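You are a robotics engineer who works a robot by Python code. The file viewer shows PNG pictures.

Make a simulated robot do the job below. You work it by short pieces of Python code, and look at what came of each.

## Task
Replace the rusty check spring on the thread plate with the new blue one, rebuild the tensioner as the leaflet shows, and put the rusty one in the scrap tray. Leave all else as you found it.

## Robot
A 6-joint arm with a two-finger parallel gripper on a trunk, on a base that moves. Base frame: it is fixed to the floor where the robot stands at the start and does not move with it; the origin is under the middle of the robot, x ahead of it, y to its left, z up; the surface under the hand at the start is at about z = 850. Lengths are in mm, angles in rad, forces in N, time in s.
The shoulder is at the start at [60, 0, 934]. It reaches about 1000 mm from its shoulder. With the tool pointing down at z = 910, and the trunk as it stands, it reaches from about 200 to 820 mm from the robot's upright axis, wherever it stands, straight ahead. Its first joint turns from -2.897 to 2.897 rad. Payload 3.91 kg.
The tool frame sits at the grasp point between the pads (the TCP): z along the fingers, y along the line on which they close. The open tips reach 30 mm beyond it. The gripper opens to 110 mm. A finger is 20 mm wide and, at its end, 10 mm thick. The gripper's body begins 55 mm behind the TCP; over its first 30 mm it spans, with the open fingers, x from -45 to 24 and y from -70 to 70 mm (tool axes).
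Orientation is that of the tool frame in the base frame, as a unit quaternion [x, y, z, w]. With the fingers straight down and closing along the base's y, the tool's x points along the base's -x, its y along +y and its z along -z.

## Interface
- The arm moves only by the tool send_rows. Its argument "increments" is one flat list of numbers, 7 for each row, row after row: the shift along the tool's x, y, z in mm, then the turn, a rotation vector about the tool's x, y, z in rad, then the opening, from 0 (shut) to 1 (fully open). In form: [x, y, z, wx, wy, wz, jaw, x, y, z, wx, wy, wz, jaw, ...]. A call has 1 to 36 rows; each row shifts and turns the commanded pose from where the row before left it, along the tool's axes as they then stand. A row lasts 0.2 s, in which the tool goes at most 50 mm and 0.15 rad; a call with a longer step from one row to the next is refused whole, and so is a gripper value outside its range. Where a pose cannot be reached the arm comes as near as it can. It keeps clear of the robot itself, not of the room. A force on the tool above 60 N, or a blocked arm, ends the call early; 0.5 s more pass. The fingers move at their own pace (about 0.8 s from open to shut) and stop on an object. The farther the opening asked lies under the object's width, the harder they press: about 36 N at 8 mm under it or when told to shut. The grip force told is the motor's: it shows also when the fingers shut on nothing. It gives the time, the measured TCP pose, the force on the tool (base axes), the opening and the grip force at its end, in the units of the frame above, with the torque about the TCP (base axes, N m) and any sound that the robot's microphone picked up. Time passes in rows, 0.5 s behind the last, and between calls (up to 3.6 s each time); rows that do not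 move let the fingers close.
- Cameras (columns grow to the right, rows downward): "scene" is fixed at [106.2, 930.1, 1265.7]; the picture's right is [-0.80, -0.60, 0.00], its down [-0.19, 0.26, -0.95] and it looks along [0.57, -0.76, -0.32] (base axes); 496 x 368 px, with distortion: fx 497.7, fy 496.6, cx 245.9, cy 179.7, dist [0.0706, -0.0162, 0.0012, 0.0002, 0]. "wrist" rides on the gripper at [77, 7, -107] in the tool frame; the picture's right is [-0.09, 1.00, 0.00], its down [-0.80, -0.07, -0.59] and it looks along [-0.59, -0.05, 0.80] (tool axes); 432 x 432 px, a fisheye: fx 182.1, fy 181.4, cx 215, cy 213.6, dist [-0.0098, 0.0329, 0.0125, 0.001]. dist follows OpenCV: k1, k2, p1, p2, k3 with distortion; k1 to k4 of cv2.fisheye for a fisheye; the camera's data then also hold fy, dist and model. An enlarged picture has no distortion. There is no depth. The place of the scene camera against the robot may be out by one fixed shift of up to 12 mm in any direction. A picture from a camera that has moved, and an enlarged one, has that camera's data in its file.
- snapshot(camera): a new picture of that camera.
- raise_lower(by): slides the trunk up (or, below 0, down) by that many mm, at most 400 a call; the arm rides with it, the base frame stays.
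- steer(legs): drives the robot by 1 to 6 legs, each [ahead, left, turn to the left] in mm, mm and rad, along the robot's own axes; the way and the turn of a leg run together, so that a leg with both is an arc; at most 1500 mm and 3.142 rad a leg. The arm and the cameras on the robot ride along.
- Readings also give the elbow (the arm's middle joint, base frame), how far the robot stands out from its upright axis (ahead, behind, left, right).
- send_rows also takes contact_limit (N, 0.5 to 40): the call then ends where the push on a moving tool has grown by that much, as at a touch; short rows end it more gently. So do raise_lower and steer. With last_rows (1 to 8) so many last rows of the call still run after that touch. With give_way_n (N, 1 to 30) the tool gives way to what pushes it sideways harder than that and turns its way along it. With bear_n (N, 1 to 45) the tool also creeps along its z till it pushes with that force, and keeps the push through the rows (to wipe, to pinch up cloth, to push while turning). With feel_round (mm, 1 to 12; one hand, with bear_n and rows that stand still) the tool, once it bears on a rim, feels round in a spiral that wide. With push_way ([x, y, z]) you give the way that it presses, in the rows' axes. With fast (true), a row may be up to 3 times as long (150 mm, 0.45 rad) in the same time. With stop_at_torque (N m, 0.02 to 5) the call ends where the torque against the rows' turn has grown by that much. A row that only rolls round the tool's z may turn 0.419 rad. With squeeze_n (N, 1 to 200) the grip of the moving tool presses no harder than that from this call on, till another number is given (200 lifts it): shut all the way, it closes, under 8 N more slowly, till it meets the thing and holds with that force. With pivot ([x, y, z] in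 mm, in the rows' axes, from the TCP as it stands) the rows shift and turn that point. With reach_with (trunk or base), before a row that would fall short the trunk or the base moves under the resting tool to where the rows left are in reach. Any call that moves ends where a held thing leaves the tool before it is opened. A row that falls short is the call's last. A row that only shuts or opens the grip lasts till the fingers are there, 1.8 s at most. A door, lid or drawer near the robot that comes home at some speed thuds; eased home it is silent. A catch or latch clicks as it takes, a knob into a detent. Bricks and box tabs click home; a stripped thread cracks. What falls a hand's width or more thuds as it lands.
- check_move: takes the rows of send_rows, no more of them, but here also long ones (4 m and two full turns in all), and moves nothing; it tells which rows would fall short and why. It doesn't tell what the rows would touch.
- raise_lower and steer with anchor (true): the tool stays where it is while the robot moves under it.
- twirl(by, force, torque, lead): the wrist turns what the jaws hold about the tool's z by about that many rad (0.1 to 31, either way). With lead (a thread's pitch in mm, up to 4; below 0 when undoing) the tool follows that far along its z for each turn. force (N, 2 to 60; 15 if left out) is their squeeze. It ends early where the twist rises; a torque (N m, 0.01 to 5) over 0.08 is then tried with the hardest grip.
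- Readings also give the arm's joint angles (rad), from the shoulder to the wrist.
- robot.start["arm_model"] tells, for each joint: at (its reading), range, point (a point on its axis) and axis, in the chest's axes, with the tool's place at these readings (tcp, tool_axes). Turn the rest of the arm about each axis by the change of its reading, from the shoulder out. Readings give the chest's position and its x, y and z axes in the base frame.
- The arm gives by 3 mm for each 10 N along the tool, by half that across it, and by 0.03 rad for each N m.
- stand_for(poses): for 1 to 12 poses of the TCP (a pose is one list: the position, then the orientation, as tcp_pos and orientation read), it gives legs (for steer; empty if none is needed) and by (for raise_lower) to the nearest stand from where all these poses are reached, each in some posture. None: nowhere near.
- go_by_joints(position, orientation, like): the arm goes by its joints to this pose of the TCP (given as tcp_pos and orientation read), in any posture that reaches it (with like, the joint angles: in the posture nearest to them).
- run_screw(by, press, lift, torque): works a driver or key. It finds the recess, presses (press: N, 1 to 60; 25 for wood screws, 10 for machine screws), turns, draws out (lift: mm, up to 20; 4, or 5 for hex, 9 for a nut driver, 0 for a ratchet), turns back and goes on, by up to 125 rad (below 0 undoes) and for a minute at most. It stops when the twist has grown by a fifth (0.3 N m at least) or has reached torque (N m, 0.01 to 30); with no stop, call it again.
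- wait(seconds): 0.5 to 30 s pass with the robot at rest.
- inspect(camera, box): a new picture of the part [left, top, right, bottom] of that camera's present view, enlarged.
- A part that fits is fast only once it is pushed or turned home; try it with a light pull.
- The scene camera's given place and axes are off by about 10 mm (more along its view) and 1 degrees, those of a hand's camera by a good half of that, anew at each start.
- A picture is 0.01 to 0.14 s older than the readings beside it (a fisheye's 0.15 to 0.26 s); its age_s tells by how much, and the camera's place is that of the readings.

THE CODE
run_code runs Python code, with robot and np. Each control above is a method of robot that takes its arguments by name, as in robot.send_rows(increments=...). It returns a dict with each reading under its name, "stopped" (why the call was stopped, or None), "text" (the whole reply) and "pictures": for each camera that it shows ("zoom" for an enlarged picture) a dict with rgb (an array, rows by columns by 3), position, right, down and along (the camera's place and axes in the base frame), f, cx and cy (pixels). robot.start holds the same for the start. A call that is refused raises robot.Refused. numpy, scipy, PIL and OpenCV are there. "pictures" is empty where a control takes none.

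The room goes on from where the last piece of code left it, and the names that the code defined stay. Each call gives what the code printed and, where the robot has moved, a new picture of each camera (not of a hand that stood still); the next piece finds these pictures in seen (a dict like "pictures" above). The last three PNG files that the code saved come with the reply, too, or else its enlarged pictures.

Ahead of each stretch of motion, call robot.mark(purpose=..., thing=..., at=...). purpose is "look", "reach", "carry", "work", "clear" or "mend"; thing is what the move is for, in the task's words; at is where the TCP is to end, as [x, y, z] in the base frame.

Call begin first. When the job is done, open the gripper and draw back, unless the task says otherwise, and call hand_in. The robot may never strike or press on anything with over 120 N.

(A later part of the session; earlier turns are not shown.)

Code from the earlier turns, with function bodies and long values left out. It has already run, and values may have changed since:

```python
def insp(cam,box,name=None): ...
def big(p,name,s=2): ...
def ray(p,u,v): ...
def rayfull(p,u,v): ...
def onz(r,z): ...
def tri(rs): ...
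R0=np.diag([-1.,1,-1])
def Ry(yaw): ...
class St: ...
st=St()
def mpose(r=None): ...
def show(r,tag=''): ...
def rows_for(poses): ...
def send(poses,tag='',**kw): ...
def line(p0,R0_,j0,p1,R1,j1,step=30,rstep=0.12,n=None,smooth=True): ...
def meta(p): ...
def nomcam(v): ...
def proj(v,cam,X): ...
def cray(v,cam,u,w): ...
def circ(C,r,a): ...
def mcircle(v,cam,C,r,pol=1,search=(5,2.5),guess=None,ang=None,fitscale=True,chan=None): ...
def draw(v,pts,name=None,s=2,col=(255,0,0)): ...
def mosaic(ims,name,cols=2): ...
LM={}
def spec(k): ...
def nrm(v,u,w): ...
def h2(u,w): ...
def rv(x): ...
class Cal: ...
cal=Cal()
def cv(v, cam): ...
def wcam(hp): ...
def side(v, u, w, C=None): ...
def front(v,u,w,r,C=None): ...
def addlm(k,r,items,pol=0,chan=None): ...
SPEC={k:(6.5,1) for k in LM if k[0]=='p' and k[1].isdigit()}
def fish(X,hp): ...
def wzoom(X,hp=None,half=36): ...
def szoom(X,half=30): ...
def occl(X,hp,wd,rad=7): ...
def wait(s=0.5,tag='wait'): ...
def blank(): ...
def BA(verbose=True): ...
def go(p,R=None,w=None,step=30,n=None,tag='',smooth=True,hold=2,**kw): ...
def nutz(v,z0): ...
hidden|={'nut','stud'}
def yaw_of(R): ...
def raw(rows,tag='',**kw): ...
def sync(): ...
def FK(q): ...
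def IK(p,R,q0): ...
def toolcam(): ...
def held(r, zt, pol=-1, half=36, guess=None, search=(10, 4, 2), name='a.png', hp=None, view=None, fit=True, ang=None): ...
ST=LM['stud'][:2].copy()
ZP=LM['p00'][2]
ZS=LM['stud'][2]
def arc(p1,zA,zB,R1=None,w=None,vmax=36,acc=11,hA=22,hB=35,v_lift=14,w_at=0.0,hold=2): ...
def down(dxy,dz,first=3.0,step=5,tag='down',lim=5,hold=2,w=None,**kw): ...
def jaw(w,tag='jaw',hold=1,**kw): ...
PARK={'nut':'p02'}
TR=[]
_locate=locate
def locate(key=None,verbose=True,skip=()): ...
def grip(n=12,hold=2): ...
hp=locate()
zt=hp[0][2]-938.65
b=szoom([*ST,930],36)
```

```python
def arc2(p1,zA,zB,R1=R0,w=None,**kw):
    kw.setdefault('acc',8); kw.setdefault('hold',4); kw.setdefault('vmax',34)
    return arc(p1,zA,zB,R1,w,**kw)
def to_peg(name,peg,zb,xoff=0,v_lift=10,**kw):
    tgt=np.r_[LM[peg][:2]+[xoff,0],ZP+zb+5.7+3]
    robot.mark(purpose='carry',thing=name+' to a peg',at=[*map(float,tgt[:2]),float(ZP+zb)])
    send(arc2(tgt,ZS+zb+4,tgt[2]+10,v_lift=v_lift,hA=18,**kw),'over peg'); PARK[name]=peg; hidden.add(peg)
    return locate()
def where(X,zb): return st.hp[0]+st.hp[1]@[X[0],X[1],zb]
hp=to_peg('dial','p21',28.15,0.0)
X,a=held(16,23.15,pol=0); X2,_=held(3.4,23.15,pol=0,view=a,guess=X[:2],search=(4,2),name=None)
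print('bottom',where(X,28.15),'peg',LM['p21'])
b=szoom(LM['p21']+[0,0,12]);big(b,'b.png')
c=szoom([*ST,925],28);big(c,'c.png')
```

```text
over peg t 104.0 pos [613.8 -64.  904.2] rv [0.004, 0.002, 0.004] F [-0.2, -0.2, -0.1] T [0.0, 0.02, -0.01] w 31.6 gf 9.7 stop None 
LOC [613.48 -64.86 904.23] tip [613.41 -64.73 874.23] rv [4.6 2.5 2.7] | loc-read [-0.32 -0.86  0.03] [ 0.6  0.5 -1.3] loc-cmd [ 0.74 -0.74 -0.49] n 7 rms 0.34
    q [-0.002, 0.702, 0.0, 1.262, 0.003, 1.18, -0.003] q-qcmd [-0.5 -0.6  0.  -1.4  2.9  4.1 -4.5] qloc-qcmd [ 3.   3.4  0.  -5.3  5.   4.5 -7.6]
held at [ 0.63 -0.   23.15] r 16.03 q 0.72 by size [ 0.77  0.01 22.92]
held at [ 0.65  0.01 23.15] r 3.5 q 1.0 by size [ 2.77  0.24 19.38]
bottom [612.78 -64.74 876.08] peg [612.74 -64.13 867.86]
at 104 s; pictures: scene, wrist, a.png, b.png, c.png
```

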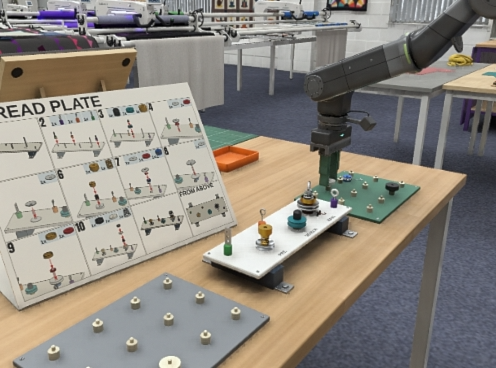

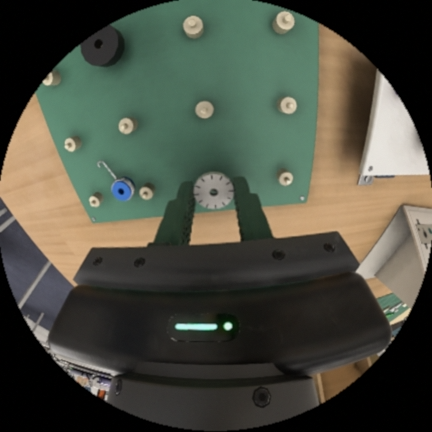

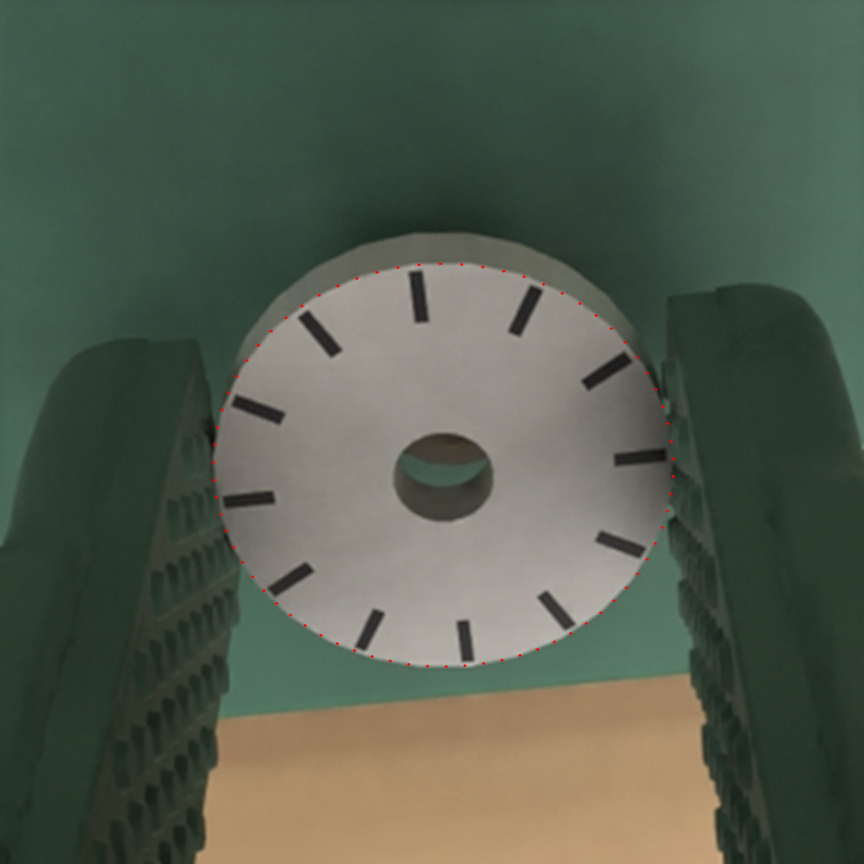

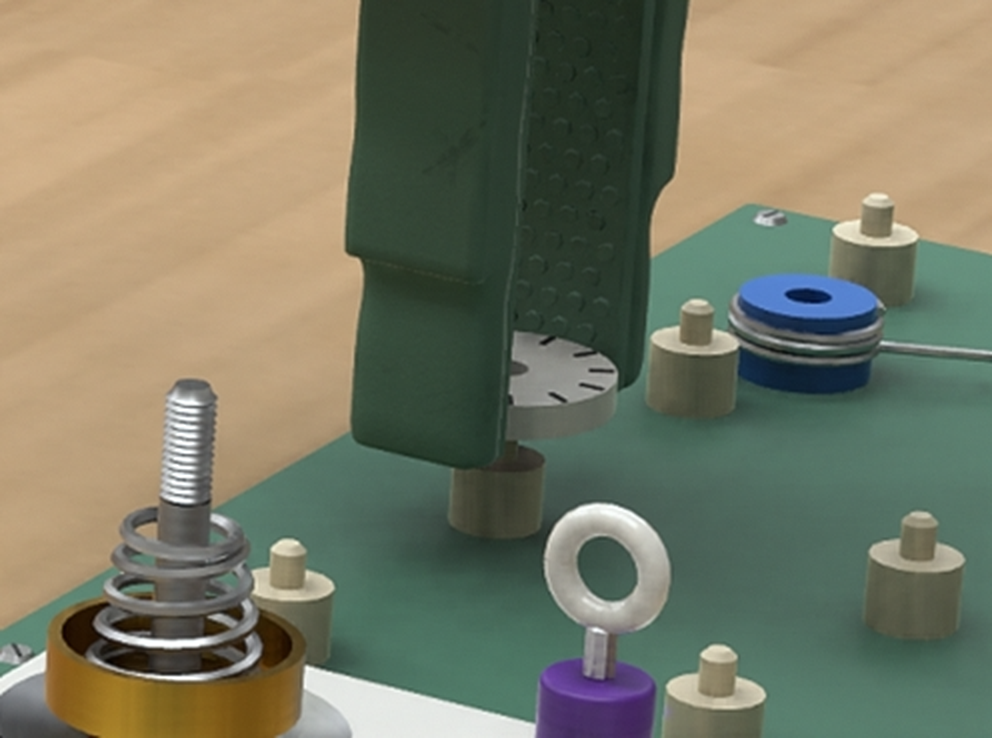

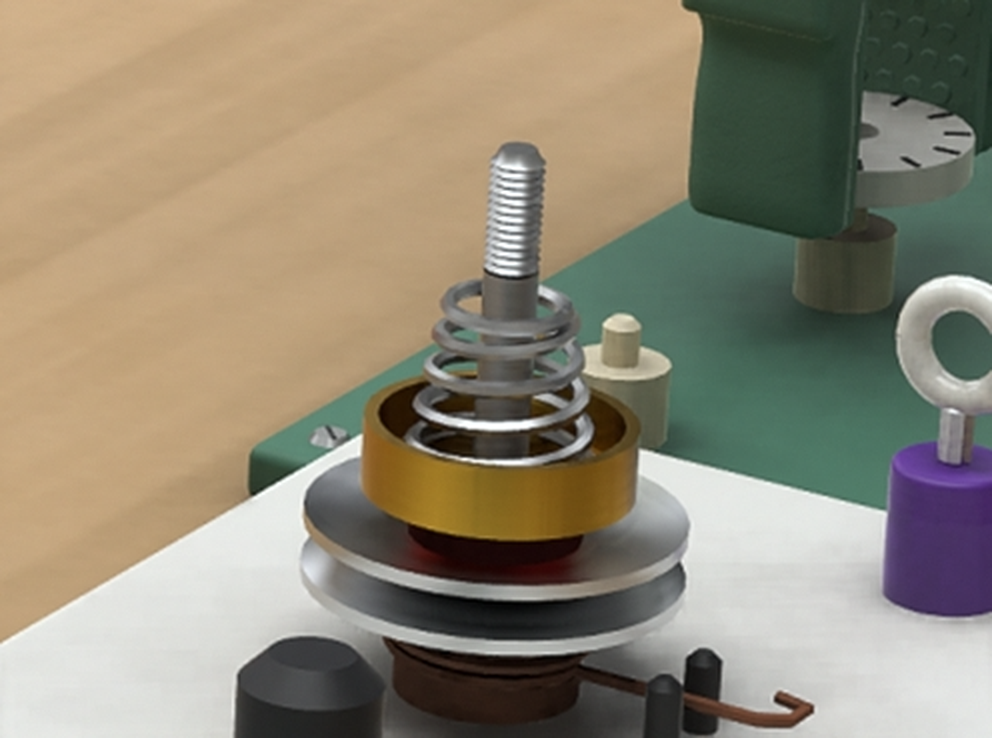

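```python
def set_down(name,X,zb,w,extra=0.3):
    peg=PARK[name]; nb=where(X,zb)
    r=down(LM[peg][:2]-nb[:2],nb[2]-ZP+extra,first=2)
    hp=locate(); nb=where(X,zb); print('bottom - peg',nb-LM[peg])
    if r['stopped'] or nb[2]-ZP>1.0: return False
    robot.mark(purpose='clear',thing=name,at=[*map(float,st.p[:2]),float(st.p[2]+14)])
    jaw(w,hold=0); return True
def to_stud(name,z,w,lift=14,R1=R0):
    robot.mark(purpose='reach',thing=name,at=[*map(float,ST),z])
    send(arc2([*ST,z],st.p[2]+lift,ZS+30+6,R1,w=w,hA=45,hB=20,v_lift=18),'at '+name)
    hp=locate(); print('stud in tool',hp[1].T@(np.r_[ST,st.tip[2]+2]-hp[0]))
    a=wzoom(st.tip);big(a,'a.png'); b=szoom([*ST,z-25],30);big(b,'b.png')
if set_down('dial',X,28.15,42):
    st.p=st.p+[0.7,-0.3,-0.1]
    to_stud('spring cup with cone spring',941.8,42)
    c=szoom(LM['p21']+[0,0,8]);big(c,'c.png')
```

```text
down t 105.4 pos [612.  -63.1 895.5] rv [0.004, 0.002, 0.004] F [-0.3, -1.0, 1.3] T [0.04, 0.02, -0.01] w 31.6 gf 10.2 stop None 
   mean force [0.46, -0.48, 0.79]
LOC [613.33 -63.65 896.07] tip [613.27 -63.51 866.07] rv [4.7 1.8 3. ] | loc-read [ 1.33 -0.55  0.57] [ 0.7 -0.2 -1. ] loc-cmd [ 0.62 -0.13 -0.13] n 7 rms 0.33
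    q [-0.002, 0.71, 0.0, 1.274, 0.003, 1.159, -0.002] q-qcmd [ 0.6 -2.6  0.   0.9  2.9  2.7 -4.6] qloc-qcmd [ 2.   2.3  0.  -4.6  5.1  4.1 -7. ]
bottom - peg [-0.1   0.61  0.06]
jaw t 106.2 pos [613.2 -62.5 895.1] rv [0.004, 0.004, 0.004] F [-0.3, 0.3, 0.6] T [0.01, 0.02, 0.01] w 42.3 gf 0.1 stop None 
at spring cup with cone spring t 110.1 pos [548.1 144.8 941.3] rv [0.002, -0.004, 0.004] F [-0.2, -0.9, -0.2] T [-0.01, 0.0, -0.03] w 42.3 gf 0.1 stop None 
LOC [547.85 145.06 942.  ] tip [547.95 145.21 912.  ] rv [ 4.9 -3.2  2.9] | loc-read [-0.25  0.26  0.7 ] [ 2.9  0.8 -1.1] loc-cmd [-0.4   0.61  0.2 ] n 12 rms 0.41
    q [-0.417, 0.559, 0.0, 1.384, 0.002, 1.194, 0.414] q-qcmd [-1.5 -5.4  0.   6.2  1.8 -5.7 -1.4] qloc-qcmd [-0.1 -2.6  0.   2.9  3.5 -5.2 -4. ]
stud in tool [-0.31 -0.75 28.  ]
at 110 s; pictures: scene, wrist, a.png, b.png, c.png
```

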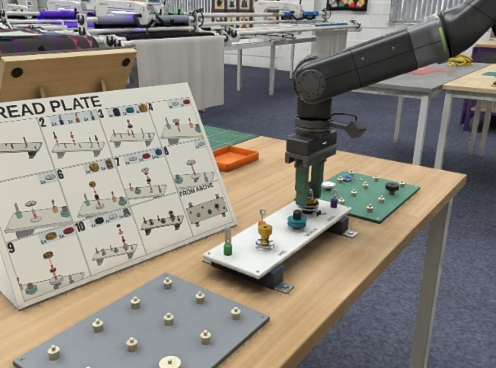

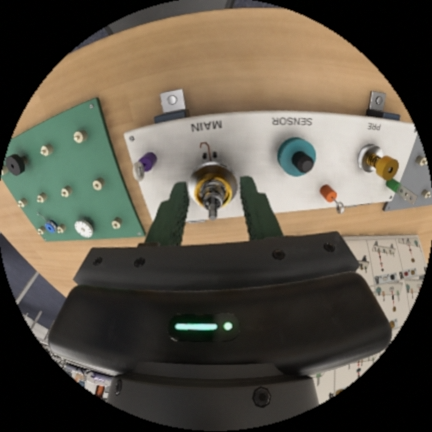

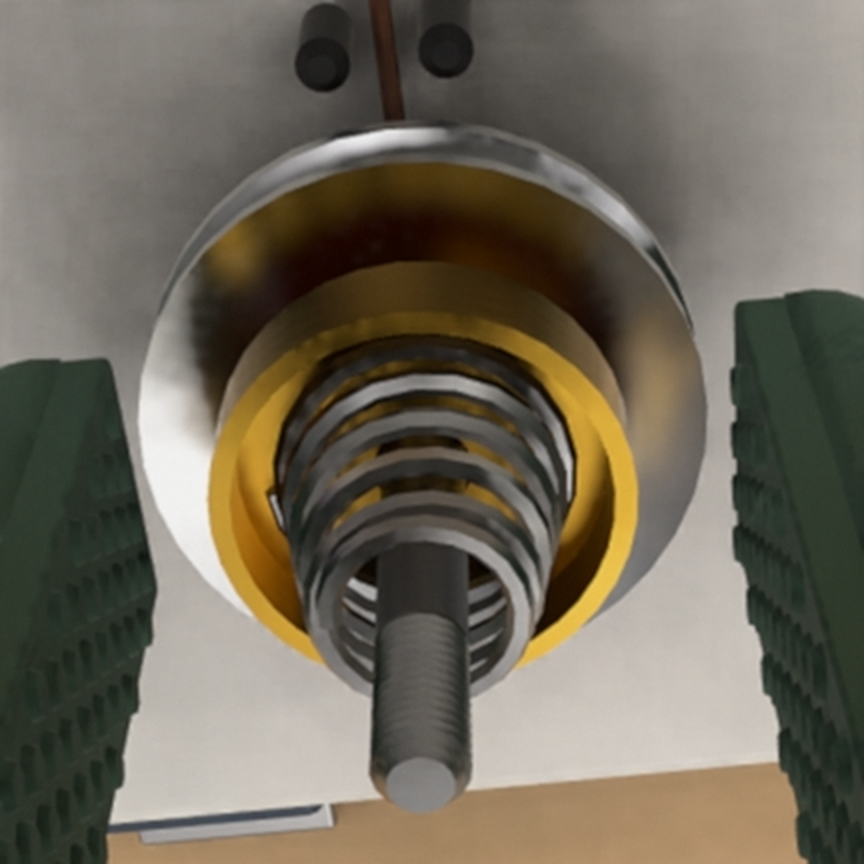

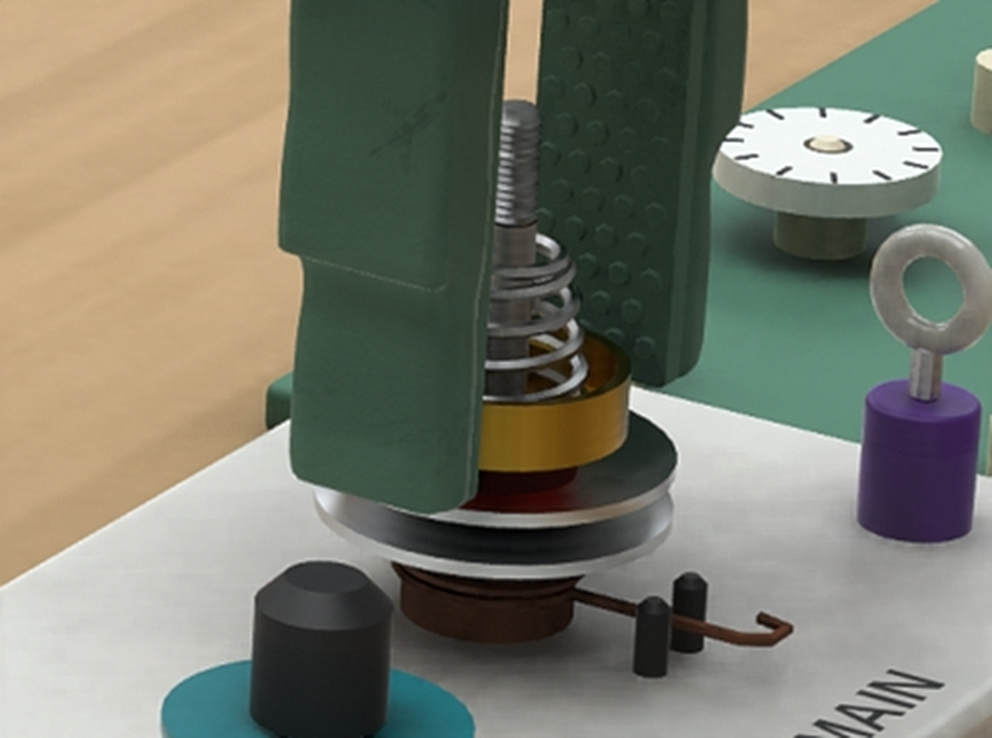

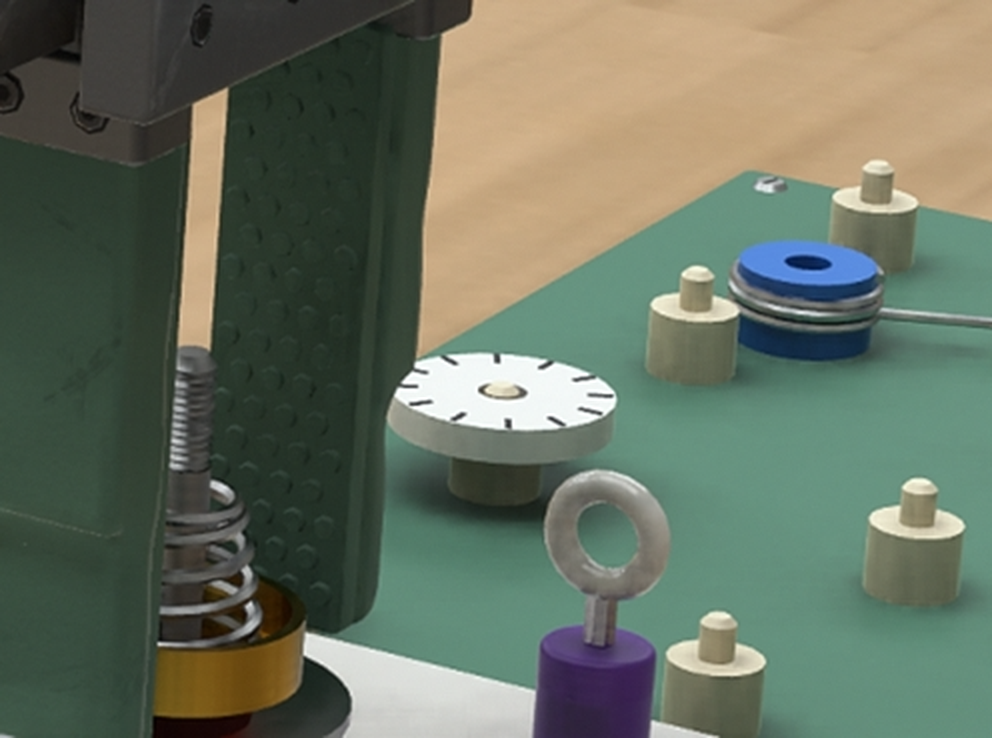

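```python
def grip(n=12,d=(0,0,0),hold=2):
    L=[(st.p,st.R,0.0)]*(1+hold)
    if np.any(d): L=[(st.p+d,st.R,st.jaw)]+[(st.p+d,st.R,0.0)]*(1+hold)
    r=send(L,'grip',squeeze_n=n); print('   mean force',r.get('mean force')); return r
r=grip(12,(0,-0.5,-0.5))
hp=locate(); zt=hp[0][2]-919.5; X,a=held(15,zt,pol=0,name='c.png'); print(zt)
if 28<r['grip_width']<31:
    hp=to_peg('spring cup with cone spring','p01',zt+8.05,X[0],acc=7)
    X,a=held(15,zt,pol=0)
    print('bottom',where(X,zt+8.05),'peg',LM['p01'])
    b=szoom(LM['p01']+[0,0,18]);big(b,'b.png')
```

```text
grip t 112.2 pos [547.7 144.2 942. ] rv [0.004, -0.004, 0.004] F [0.6, -0.2, -0.7] T [0.02, 0.0, 0.02] w 30.5 gf 10.4 stop None 
   mean force [-0.29, 0.47, 0.05]
LOC [548.13 144.05 942.25] tip [548.24 144.24 912.25] rv [ 6.6 -3.8  2.9] | loc-read [ 0.43 -0.15  0.25] [ 2.6  0.2 -1.1] loc-cmd [-0.12  0.09  0.95] n 12 rms 0.4
    q [-0.414, 0.557, 0.0, 1.384, 0.003, 1.192, 0.41] q-qcmd [ 0.6 -7.7  0.   5.1  2.8 -6.3 -4.5] qloc-qcmd [ 1.6 -3.6  0.   1.9  4.9 -4.4 -6.2]
held at [-0.71 -0.05 22.75] r 14.98 q 0.67 by size [-0.82 -0.07 22.95]
22.74525630723315
over peg t 116.7 pos [484.4 -66.6 906. ] rv [0.004, -0.004, 0.004] F [0.4, 0.1, -0.2] T [-0.01, -0.03, 0.0] w 30.5 gf 10.6 stop None 
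LOC [484.02 -66.34 906.18] tip [484.14 -66.2  876.18] rv [ 4.7 -4.   2.2] | loc-read [-0.38  0.26  0.18] [ 0.7  0.  -1.8] loc-cmd [-0.06  0.44 -1.18] n 2 rms 0.1
    q [0.005, 0.45, 0.0, 1.67, 0.007, 1.018, -0.012] q-qcmd [ 0.8 -2.8  0.   4.2  6.9 -5.4 -7.7] qloc-qcmd [ 1.3  0.2  0.   2.8  5.6 -6.9 -6.4]
held at [-0.77 -0.07 22.75] r 14.99 q 0.72 by size [-0.85 -0.07 22.87]
bottom [484.92 -66.26 875.39] peg [484.79 -66.78 867.86]
at 117 s; pictures: scene, wrist, c.png, a.png, b.png
```

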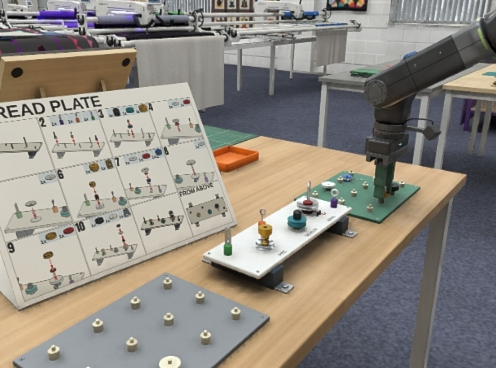

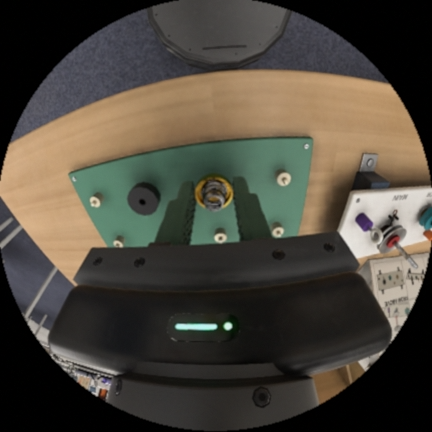

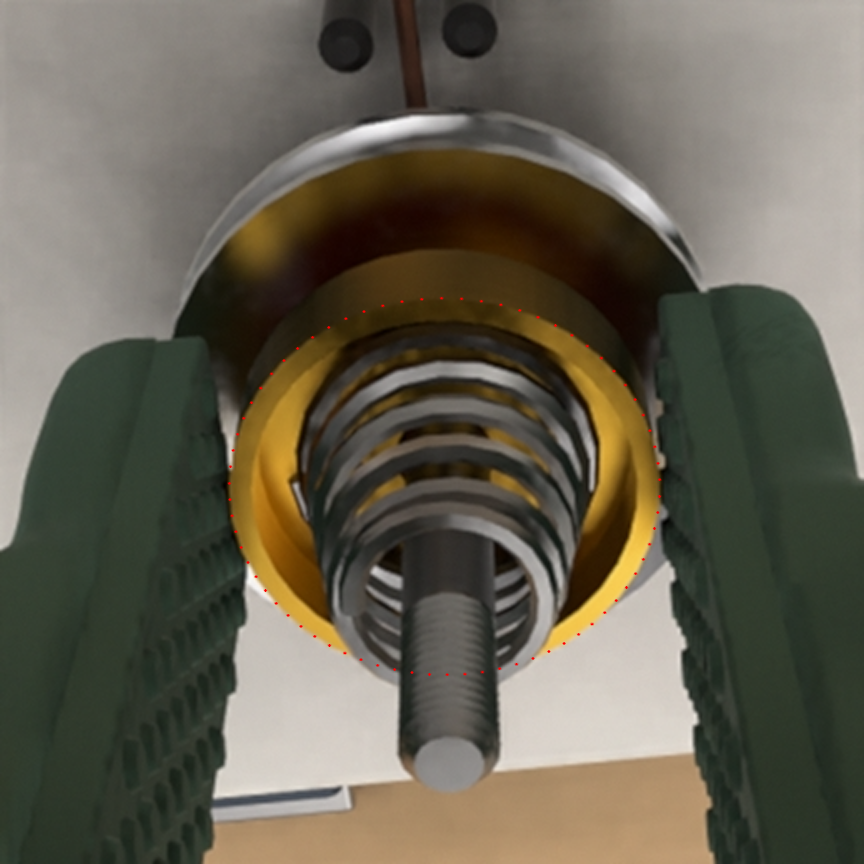

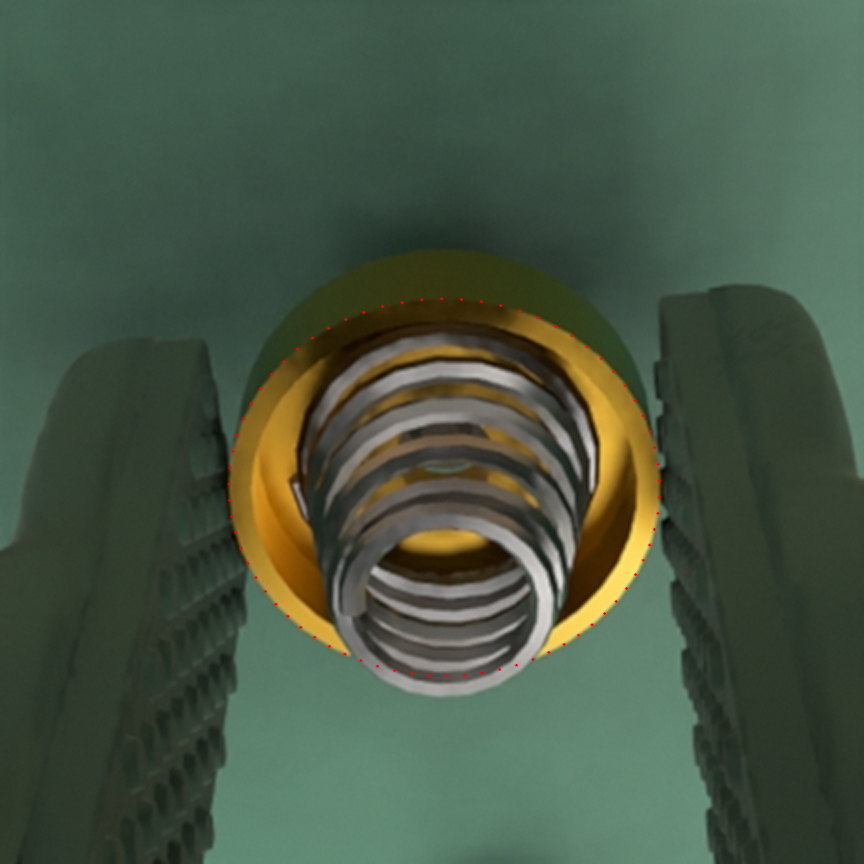

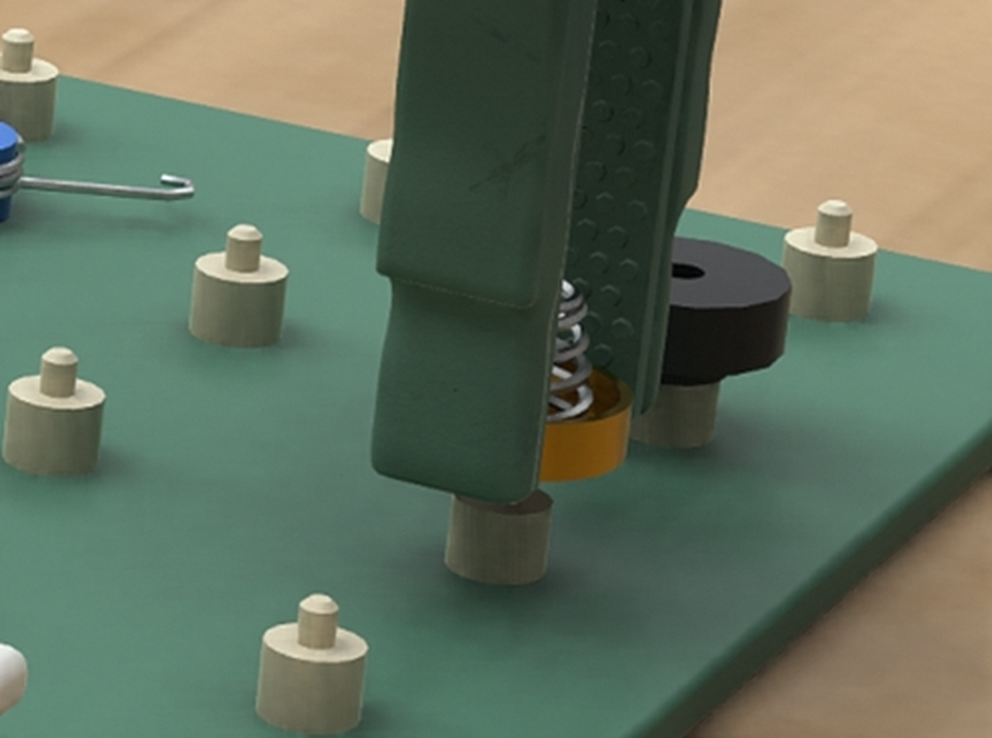

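```python
def measure(C,r,pol=0,use=('w','s'),name=None,chan=None,half=30,ang=None,search=None):
    rs=[];ims=[];C=np.array(C,float)
    for cm in use:
        v=cv(wzoom(C,st.hp,36) if cm=='w' else szoom(C,half),cm); cam=wcam(st.hp) if cm=='w' else cal.sc
        px=v['f']/np.linalg.norm(C-cam[0])
        m=mcircle(v,cam,C,r,pol,search=search or (max(3,(1.3 if cm=='w' else 0.8)*px),2.5,1.5),chan=chan,ang=ang)
        if m is None: print(cm,'none'); ims.append(draw(v,[])); continue
        ra=cray(v,cam,*m['c']); ims.append(draw(v,[m['P']]))
        print('  ',cm,'on z',onz(ra,C[2]),'r',round(m['s']*r,2),'q',round(m['q'],2), side(v,*(m['c']*2+.5),C=C[:2]) if cm=='s' else '')
        rs.append(ra)
    if name: mosaic(ims,name,len(ims))
    if len(rs)==2: X,e=tri(rs); print('   tri',X,round(e[0],2)); return X
    return onz(rs[0],C[2]) if rs else None
ok=set_down('spring cup with cone spring',X,zt+8.1,42)
LM['Pnut']=measure(LM['p02']+[0,0.8,14.2],3.28,-1); SPEC['Pnut']=(3.28,-1)
b=szoom([*ST,912],22);big(b,'b.png')
measure([*ST,911.45],9.5,0,use=('s',),name='a.png',half=22)
```

```text
down t 117.9 pos [482.5 -66.  900.1] rv [0.004, -0.004, 0.004] F [-0.3, -1.2, 3.3] T [-0.06, 0.04, -0.02] w 30.5 gf 10.7 stop None 
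   mean force [-0.15, -1.05, 2.59]
LOC [483.64 -66.78 899.95] tip [483.76 -66.65 869.95] rv [ 4.6 -4.   2.8] | loc-read [ 1.14 -0.78 -0.15] [ 0.6 -0.  -1.2] loc-cmd [-0.32  0.52  0.36] n 2 rms 0.08
    q [0.005, 0.459, 0.0, 1.679, 0.005, 0.998, -0.012] q-qcmd [-0.5 -6.   0.   3.9  4.9 -3.9 -6.5] qloc-qcmd [ 1.  -2.7  0.   1.8  5.5 -3.1 -6.7]
bottom - peg [-0.26  0.08  1.25]
   w on z [ 486.4  -129.55  882.07] r 3.26 q 1.0 
   s on z [ 486.39 -129.49  882.07] r 3.27 q 0.58 [ -0.38 881.98]
   tri [ 486.42 -129.57  882.04] 0.0
   s on z [548.32 145.18 911.45] r 8.82 q 0.32 [ -0.41 911.21]
at 118 s; pictures: scene, wrist, b.png, a.png
```

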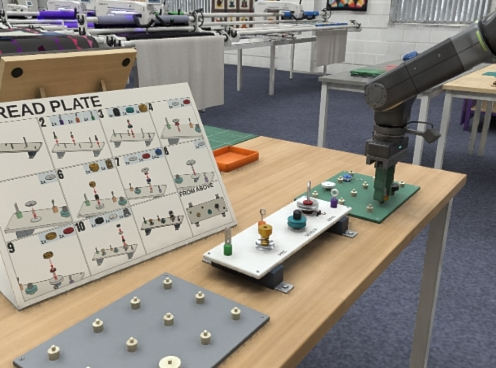

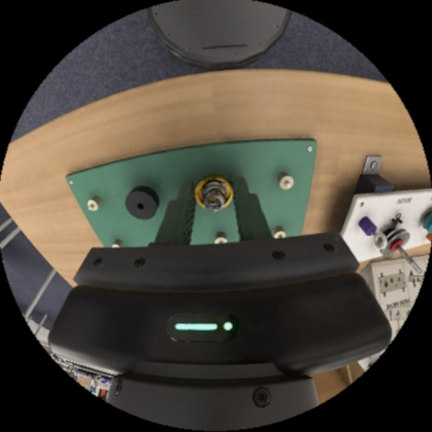

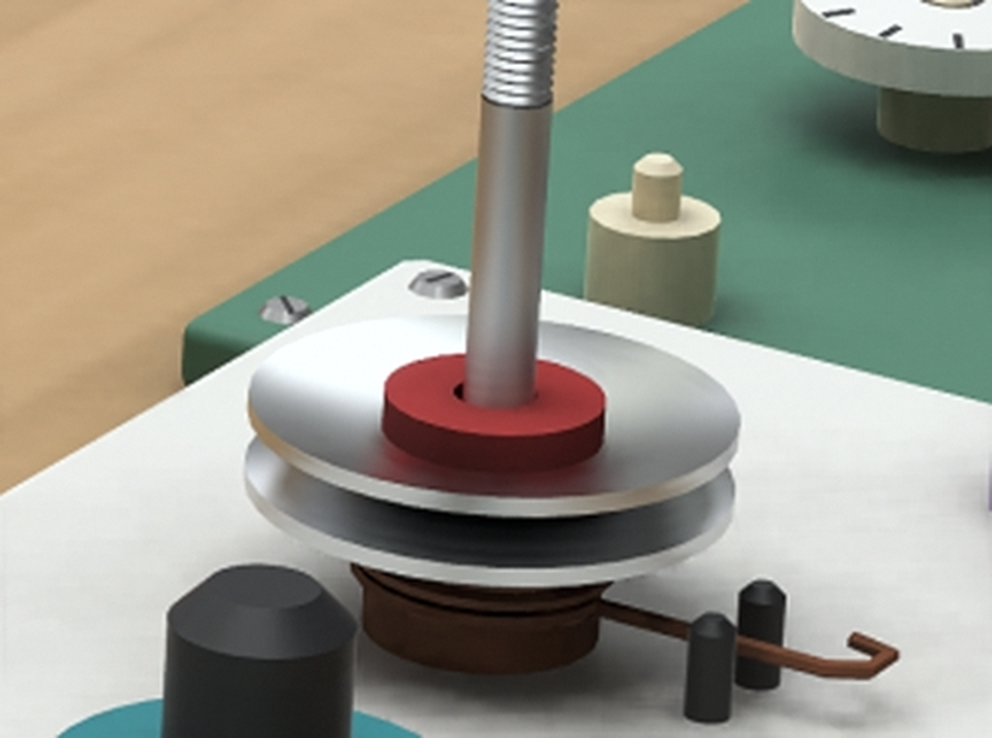

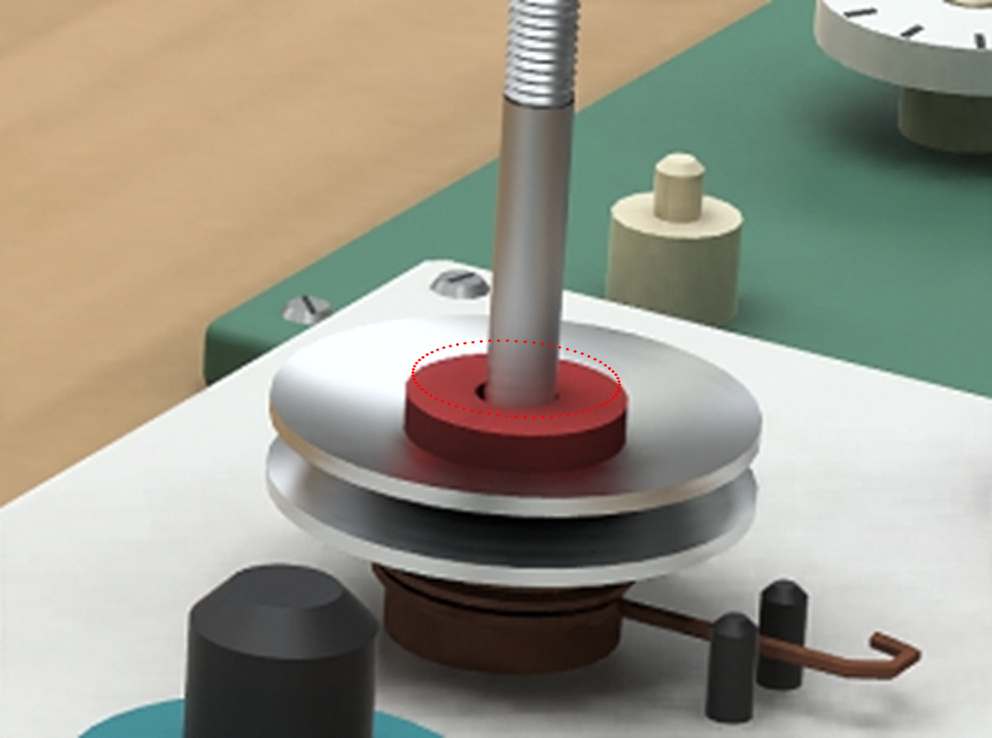

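```python
vv=cv(b,'s')
for n,u,w,r_ in [('felt top',493,437,9.5),('felt bot',492,473,9.5),('rim top',490,499,21),('rim bot',490,516,21),('lo top',487,567,21),('lo bot',487,584,21),('hub bot',480,675,10)]: print(n,round(front(vv,u,w,r_),2))
robot.mark(purpose='clear',thing='spring cup with cone spring',at=[*map(float,st.p[:2]),float(st.p[2]+26)])
jaw(52,hold=0)
to_stud('upper tension disc with felt',934.6,52,lift=26)
c=szoom(LM['p01']+[0,0,12]);big(c,'c.png')
```

```text
felt top 909.6
felt bot 906.29
rim top 908.59
rim bot 907.05
lo top 902.39
lo bot 900.85
hub bot 887.79
jaw t 118.8 pos [484.4 -65.9 898.3] rv [0.004, -0.004, 0.004] F [0.2, -0.5, -0.7] T [-0.03, 0.03, 0.01] w 52.4 gf 0.0 stop None 
at upper tension disc with felt t 122.9 pos [547.2 145.  933.9] rv [0.002, -0.004, 0.004] F [0.3, 0.5, 0.0] T [-0.01, 0.0, -0.01] w 52.4 gf 0.0 stop None 
LOC [547.47 144.53 934.22] tip [547.57 144.67 904.22] rv [ 4.7 -3.2  3.1] | loc-read [ 0.27 -0.47  0.32] [ 2.7  0.8 -0.9] loc-cmd [-0.78  0.07 -0.38] n 10 rms 0.36
    q [-0.415, 0.565, 0.0, 1.396, 0.002, 1.175, 0.412] q-qcmd [ 0.5 -7.6  0.   8.6  1.8 -6.9 -3.4] qloc-qcmd [ 0.5 -2.9  0.   5.3  3.3 -7.2 -4.8]
stud in tool [-0.69 -0.2  28.  ]
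at 123 s; pictures: scene, wrist, a.png, b.png, c.png
```

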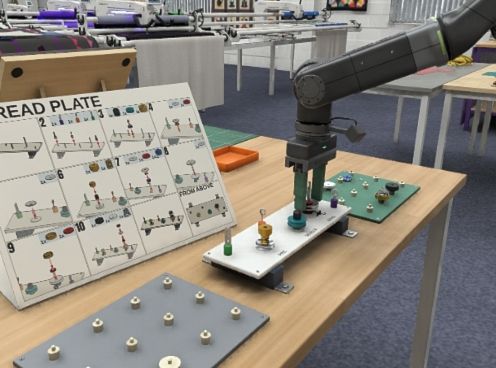

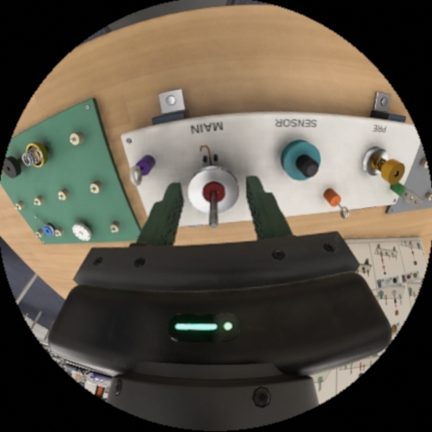

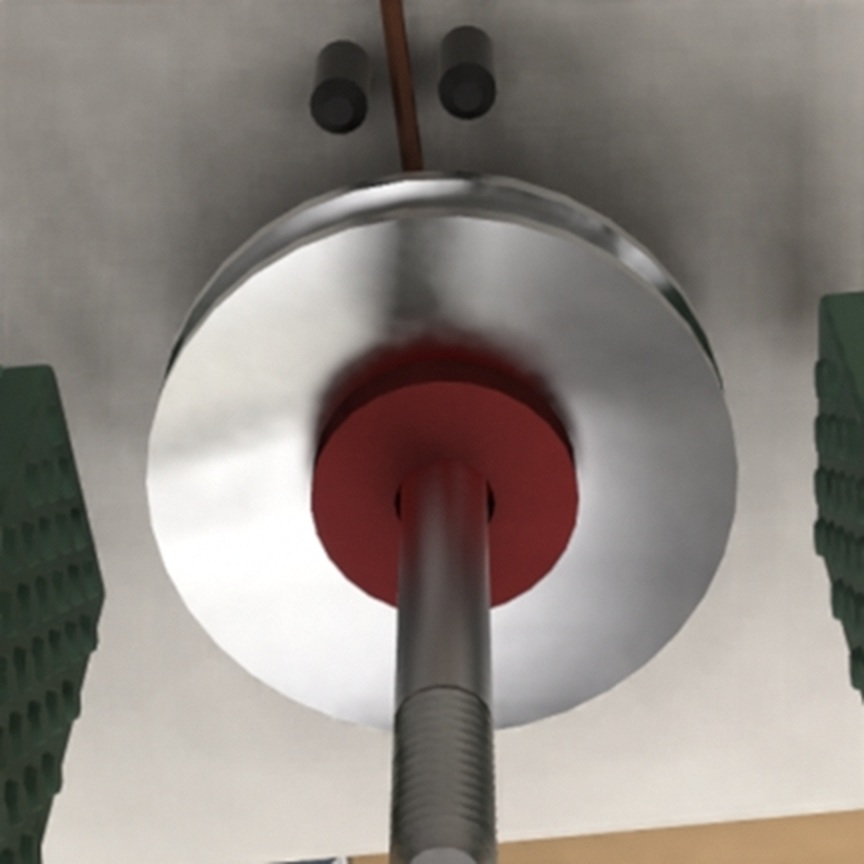

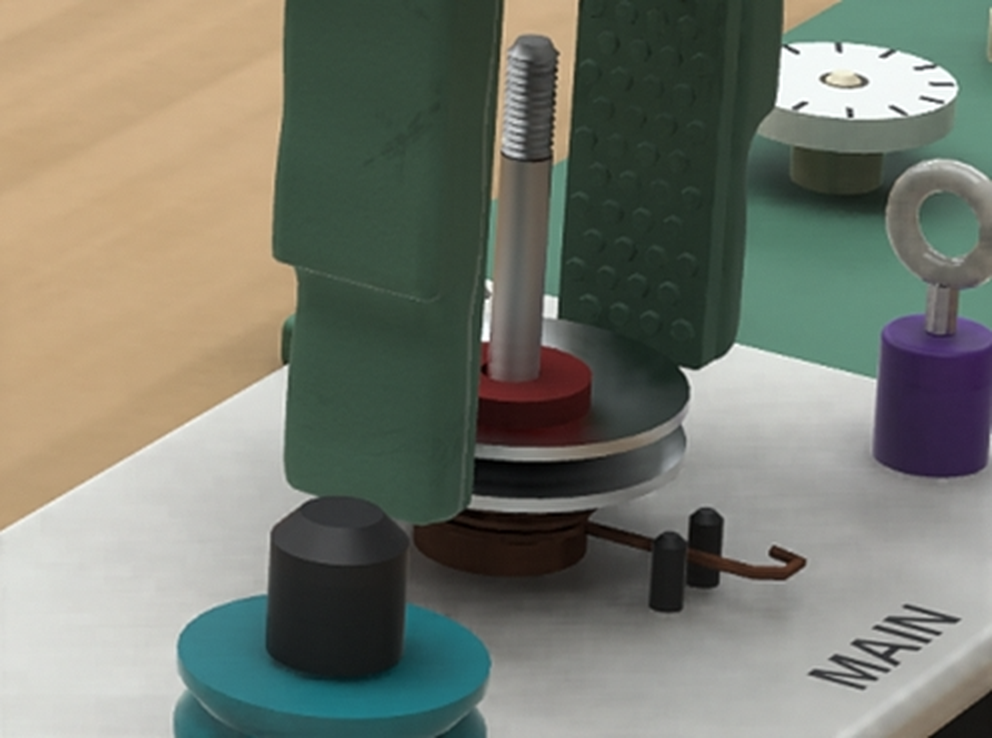

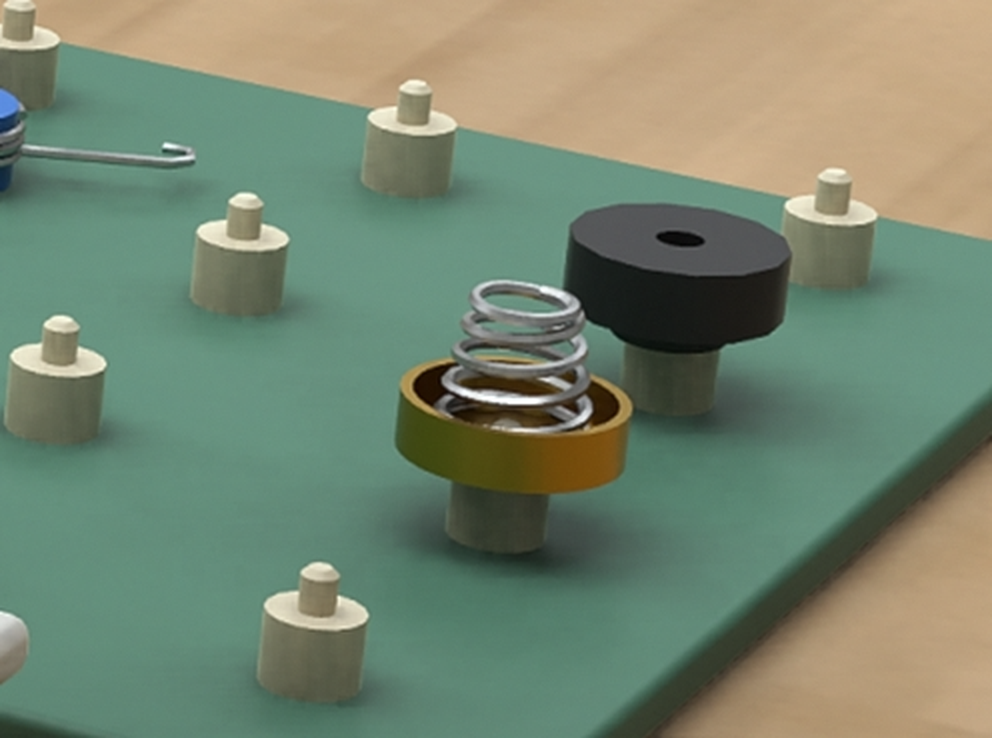

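```python
st.p=st.p+[-0.4,0.25,-0.2]
r=grip(15)
hp=locate(); zt=hp[0][2]-908.6; X,a=held(21,zt,pol=0,name='c.png'); print(zt)
if 40<r['grip_width']<44:
    hp=to_peg('upper tension disc with felt','p11',zt+3.9,X[0],acc=7)
    X,a=held(21,zt,pol=0); Xf,_=held(3.6,zt-1,pol=0,view=a,guess=X[:2],search=(8,3,2),name=None)
    print('bottom',where(X,zt+3.9),'peg',LM['p11'])
    b=szoom(LM['p11']+[0,0,12]);big(b,'b.png')
```

```text
grip t 124.5 pos [547.4 145.4 934.4] rv [0.004, -0.002, 0.004] F [-0.5, 0.3, 1.8] T [0.03, 0.02, -0.04] w 41.0 gf 12.8 stop None 
   mean force [-0.21, -0.18, 0.72]
LOC [547.66 144.91 934.79] tip [547.67 145.01 904.79] rv [ 3.4 -0.4  3.1] | loc-read [ 0.26 -0.49  0.39] [-0.6  1.6 -0.9] loc-cmd [-0.19  0.2   0.39] n 10 rms 0.37
    q [-0.417, 0.569, 0.0, 1.391, 0.002, 1.18, 0.414] q-qcmd [-0.7 -3.2  0.   2.3  1.8 -1.  -2.2] qloc-qcmd [ 0.7 -1.4  0.   0.3  3.1 -0.7 -5. ]
held at [-0.72 -0.08 26.19] r 20.86 q 0.67 by size [-1.19 -0.13 27.03]
26.189692760157868
over peg t 129.0 pos [547.6 -65.6 907.9] rv [0.004, -0.002, 0.004] F [0.3, -0.9, 0.2] T [0.02, -0.03, -0.01] w 41.0 gf 12.4 stop None 
LOC [547.51 -65.62 906.84] tip [547.55 -65.52 876.84] rv [ 3.2 -1.3  2.6] | loc-read [-0.09 -0.02 -1.06] [-0.8  0.7 -1.4] loc-cmd [-0.49 -0.15  0.18] n 6 rms 0.57
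    q [0.002, 0.571, 0.0, 1.478, 0.002, 1.091, -0.005] q-qcmd [ 1.  -3.8  0.   2.5  1.9 -0.7 -3.9] qloc-qcmd [ 1.6 -1.6  0.   1.3  3.6 -1.  -5.9]
held at [-0.75 -0.06 26.19] r 20.93 q 0.74 by size [-1.01 -0.09 26.65]
held at [-0.91 -0.28 25.19] r 3.51 q 0.99 by size [-2.88 -0.51 28.68]
bottom [548.3  -65.58 876.75] peg [548.72 -65.47 867.87]
at 129 s; pictures: scene, wrist, c.png, a.png, b.png
```

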